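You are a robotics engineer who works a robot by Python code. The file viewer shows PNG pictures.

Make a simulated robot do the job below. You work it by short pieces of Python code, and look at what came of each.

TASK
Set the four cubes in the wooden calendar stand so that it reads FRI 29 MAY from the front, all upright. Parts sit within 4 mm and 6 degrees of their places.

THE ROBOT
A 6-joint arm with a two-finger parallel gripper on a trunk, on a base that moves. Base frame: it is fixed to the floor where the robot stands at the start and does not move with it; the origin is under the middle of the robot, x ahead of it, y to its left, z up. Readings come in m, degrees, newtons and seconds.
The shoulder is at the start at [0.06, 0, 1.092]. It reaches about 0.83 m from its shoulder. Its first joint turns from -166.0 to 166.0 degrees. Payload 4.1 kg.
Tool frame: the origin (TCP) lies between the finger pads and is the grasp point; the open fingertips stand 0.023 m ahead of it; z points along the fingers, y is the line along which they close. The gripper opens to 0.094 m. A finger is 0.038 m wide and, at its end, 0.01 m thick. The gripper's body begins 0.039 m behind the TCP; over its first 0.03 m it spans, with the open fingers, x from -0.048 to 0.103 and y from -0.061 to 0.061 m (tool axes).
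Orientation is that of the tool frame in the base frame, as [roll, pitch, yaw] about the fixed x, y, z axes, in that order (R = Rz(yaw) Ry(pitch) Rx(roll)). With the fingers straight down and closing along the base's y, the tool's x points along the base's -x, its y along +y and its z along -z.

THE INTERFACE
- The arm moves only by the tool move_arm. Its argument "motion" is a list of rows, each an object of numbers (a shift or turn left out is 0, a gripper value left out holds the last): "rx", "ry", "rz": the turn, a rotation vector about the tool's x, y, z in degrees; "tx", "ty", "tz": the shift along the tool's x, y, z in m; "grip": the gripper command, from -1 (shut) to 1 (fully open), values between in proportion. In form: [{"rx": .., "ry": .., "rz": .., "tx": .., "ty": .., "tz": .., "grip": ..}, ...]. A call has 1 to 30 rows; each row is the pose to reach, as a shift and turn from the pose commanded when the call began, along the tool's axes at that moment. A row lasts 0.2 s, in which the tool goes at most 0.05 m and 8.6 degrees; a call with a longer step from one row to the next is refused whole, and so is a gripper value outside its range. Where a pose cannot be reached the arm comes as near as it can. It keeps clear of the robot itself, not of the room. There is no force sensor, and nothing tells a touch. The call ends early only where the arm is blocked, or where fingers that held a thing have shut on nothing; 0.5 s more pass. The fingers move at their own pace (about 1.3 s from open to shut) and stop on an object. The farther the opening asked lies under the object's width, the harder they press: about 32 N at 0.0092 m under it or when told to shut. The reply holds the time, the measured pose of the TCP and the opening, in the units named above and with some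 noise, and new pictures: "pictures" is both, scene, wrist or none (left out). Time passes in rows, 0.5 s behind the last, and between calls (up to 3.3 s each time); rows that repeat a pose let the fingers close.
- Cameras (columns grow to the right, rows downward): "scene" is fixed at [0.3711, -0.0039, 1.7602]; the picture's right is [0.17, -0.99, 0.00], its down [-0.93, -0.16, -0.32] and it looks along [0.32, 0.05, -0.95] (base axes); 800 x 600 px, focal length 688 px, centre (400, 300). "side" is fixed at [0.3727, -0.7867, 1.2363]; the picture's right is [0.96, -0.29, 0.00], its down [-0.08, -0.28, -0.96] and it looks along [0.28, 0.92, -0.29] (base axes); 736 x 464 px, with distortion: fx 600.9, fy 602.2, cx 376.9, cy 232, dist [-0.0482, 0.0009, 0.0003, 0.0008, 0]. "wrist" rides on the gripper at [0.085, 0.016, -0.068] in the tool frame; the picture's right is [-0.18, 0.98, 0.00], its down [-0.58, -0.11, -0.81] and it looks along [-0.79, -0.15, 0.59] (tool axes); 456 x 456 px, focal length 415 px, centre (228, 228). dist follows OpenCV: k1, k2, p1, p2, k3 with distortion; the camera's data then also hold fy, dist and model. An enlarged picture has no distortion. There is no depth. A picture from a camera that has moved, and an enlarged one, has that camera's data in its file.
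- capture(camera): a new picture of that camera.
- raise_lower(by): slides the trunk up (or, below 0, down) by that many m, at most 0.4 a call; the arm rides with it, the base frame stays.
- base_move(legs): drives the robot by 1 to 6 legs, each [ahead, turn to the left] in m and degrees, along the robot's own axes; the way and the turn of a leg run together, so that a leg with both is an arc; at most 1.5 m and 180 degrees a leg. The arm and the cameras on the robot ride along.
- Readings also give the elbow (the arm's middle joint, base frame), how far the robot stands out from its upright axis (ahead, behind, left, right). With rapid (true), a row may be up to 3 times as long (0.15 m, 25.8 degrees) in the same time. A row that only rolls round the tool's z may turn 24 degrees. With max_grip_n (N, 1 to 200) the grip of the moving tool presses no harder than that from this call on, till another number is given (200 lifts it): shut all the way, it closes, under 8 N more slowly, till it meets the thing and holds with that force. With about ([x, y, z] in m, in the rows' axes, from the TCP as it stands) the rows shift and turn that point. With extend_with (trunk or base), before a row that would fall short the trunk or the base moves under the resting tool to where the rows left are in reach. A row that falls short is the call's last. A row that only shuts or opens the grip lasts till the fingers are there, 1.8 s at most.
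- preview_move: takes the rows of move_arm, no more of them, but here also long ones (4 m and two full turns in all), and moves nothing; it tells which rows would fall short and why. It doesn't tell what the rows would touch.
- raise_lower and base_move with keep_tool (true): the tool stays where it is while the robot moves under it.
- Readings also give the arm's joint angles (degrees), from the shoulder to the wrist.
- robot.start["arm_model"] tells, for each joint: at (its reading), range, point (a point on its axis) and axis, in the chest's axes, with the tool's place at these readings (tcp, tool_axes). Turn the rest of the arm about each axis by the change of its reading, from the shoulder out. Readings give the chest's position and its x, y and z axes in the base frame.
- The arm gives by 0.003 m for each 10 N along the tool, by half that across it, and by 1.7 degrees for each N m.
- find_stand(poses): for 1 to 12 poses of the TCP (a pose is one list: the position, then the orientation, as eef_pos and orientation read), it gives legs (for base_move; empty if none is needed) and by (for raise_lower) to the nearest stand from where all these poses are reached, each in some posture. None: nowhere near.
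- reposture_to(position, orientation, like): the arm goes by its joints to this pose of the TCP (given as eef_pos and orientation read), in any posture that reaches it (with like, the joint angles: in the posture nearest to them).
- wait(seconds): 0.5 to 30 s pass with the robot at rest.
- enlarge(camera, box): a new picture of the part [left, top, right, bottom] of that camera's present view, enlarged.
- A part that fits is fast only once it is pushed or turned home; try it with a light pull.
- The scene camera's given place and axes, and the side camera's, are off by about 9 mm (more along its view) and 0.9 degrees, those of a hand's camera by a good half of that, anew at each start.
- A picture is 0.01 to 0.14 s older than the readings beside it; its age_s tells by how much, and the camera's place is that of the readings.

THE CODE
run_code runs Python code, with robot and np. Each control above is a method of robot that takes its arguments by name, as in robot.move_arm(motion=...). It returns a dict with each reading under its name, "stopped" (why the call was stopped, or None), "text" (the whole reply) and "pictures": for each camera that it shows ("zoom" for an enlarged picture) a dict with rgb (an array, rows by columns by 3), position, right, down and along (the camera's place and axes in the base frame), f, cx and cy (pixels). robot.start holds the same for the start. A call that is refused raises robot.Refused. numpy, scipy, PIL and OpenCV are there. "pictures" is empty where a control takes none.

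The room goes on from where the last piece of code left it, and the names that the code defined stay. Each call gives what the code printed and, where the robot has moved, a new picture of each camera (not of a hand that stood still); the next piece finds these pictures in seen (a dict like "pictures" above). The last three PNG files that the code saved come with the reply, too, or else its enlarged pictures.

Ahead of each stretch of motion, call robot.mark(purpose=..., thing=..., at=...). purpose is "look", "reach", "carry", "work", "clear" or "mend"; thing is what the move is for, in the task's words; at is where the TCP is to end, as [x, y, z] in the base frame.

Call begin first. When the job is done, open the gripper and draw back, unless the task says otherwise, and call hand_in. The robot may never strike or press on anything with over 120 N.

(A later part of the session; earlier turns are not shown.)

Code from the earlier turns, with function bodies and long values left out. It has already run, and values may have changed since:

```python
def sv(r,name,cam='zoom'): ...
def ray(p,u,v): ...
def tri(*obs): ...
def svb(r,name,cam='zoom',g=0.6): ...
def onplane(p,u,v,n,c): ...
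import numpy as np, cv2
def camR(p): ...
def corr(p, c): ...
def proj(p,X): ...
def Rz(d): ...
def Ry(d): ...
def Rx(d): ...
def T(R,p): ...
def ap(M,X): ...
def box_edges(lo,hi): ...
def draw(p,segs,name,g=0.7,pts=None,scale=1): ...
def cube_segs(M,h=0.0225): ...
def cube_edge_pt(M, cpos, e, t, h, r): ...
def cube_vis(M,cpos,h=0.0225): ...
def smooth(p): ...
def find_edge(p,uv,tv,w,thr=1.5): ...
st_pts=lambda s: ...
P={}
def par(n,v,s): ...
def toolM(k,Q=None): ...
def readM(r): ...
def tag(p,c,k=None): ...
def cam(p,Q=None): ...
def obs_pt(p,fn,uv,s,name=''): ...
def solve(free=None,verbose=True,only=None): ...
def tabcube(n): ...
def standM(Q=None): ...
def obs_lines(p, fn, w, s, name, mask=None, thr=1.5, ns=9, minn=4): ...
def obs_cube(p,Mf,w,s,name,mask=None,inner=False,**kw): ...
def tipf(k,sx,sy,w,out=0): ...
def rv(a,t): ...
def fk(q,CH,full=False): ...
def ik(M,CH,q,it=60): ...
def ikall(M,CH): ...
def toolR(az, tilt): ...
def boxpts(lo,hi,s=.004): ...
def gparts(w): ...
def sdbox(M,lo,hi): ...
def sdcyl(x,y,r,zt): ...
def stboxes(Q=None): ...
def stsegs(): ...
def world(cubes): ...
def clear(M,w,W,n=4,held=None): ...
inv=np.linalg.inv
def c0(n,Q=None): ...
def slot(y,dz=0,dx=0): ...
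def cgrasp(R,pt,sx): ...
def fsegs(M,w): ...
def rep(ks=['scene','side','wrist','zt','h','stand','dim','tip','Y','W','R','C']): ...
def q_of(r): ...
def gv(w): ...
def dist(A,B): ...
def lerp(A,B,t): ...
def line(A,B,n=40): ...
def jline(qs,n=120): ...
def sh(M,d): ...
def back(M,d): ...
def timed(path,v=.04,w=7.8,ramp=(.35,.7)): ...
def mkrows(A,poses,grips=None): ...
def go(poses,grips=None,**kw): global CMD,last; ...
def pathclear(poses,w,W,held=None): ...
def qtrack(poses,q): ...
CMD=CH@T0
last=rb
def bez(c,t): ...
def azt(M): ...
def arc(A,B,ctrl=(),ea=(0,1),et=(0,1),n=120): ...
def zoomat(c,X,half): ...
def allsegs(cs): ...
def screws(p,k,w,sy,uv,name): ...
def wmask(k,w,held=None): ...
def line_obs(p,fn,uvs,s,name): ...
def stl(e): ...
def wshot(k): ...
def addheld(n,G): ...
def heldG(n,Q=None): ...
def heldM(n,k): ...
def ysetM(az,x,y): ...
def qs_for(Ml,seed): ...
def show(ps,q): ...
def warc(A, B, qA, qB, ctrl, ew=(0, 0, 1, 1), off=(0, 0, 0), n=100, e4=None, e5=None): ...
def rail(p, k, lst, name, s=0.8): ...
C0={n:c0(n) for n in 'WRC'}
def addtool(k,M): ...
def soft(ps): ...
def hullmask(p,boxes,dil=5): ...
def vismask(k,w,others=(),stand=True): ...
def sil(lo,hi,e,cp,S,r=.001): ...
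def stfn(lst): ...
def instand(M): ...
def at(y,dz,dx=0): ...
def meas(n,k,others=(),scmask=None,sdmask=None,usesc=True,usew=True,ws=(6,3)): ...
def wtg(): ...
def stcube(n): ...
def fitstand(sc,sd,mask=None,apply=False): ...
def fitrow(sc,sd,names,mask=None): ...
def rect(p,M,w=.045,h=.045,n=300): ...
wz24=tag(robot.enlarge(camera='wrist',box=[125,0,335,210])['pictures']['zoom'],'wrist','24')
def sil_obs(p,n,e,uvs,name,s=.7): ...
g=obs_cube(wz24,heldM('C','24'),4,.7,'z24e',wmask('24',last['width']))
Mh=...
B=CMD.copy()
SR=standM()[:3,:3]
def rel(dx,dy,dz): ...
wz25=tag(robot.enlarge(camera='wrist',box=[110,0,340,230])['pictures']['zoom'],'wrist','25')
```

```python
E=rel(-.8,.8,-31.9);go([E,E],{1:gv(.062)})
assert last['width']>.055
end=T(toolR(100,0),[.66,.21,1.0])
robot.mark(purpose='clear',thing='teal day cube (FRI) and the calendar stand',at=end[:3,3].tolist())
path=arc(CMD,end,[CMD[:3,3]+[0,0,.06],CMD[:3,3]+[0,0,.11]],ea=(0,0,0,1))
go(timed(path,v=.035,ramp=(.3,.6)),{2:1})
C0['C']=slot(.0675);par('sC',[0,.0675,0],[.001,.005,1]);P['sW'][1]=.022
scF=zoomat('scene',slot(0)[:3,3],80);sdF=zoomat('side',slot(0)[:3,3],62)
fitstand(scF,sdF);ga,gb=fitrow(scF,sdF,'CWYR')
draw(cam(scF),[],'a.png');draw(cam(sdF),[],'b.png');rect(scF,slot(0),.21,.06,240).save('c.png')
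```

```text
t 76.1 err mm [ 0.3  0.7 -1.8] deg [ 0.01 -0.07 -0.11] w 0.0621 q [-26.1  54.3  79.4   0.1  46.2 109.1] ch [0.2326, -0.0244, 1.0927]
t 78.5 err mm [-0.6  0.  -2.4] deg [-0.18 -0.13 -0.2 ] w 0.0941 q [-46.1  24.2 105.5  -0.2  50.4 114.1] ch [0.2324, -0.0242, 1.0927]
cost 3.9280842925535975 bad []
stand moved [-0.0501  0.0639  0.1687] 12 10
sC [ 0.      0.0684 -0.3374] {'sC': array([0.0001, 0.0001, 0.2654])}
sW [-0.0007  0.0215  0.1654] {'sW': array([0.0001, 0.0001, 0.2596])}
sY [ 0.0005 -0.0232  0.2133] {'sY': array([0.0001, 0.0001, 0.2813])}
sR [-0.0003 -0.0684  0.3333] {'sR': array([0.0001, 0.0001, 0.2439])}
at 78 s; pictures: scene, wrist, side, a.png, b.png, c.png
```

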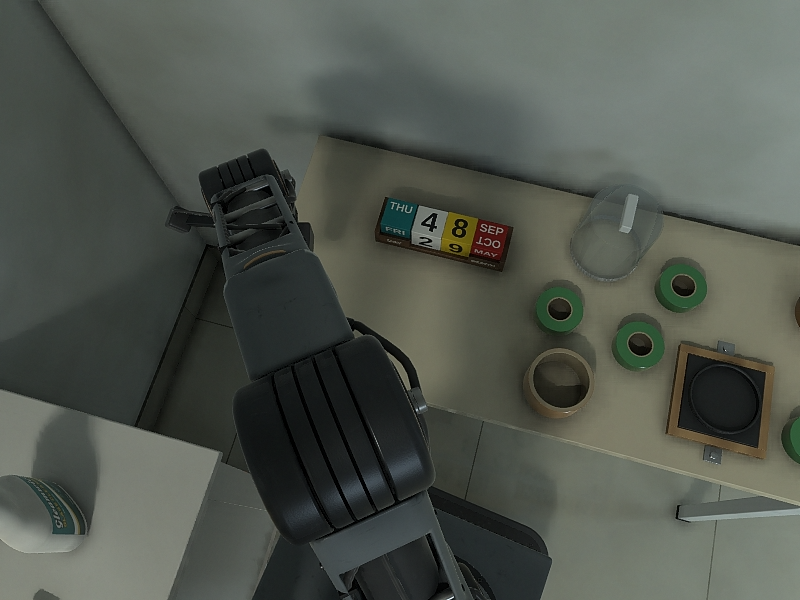

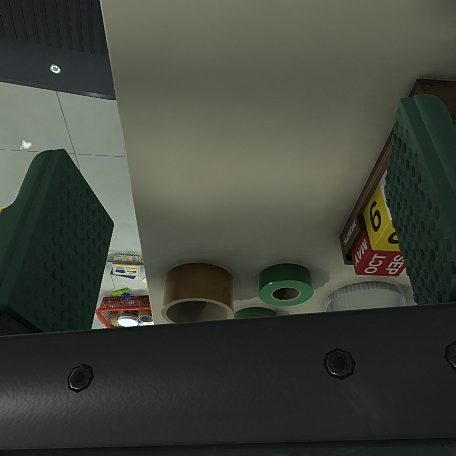

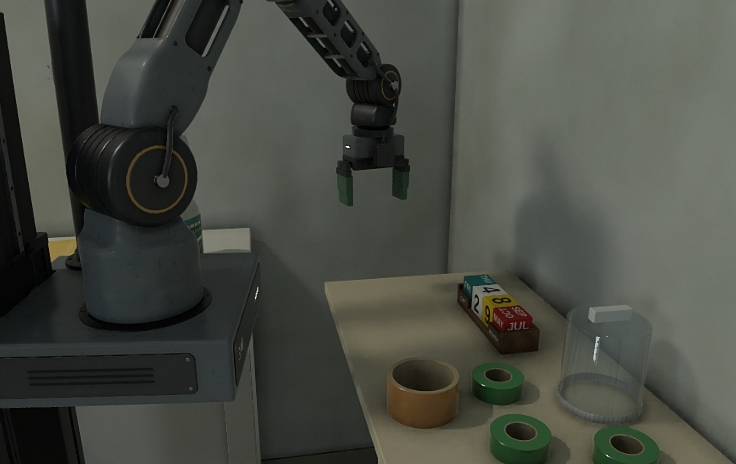

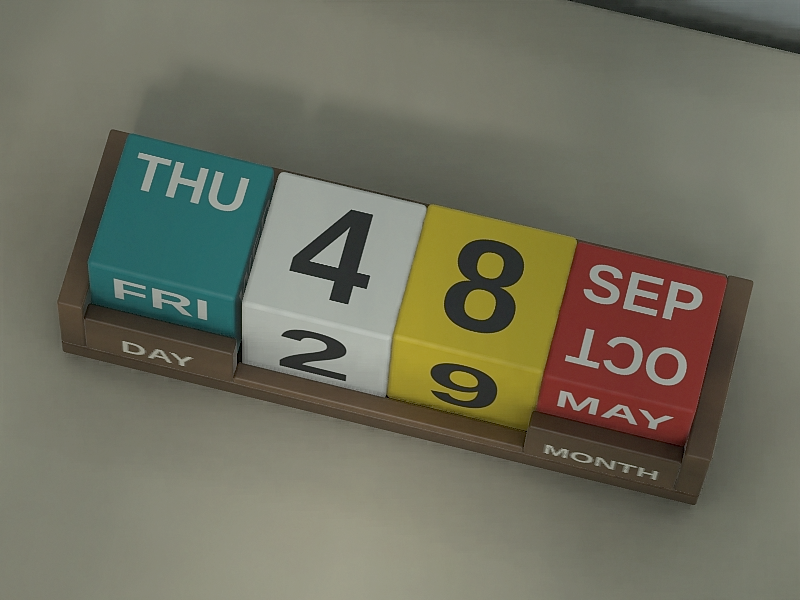

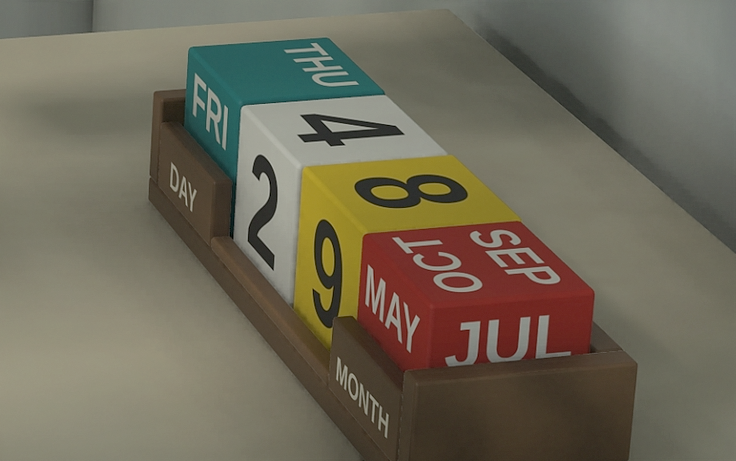

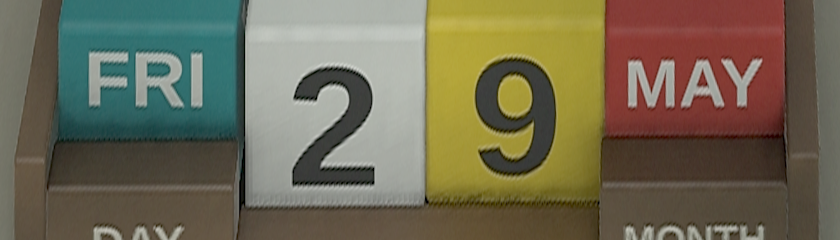

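Request:
hand_in()

```text
Handed in.
```

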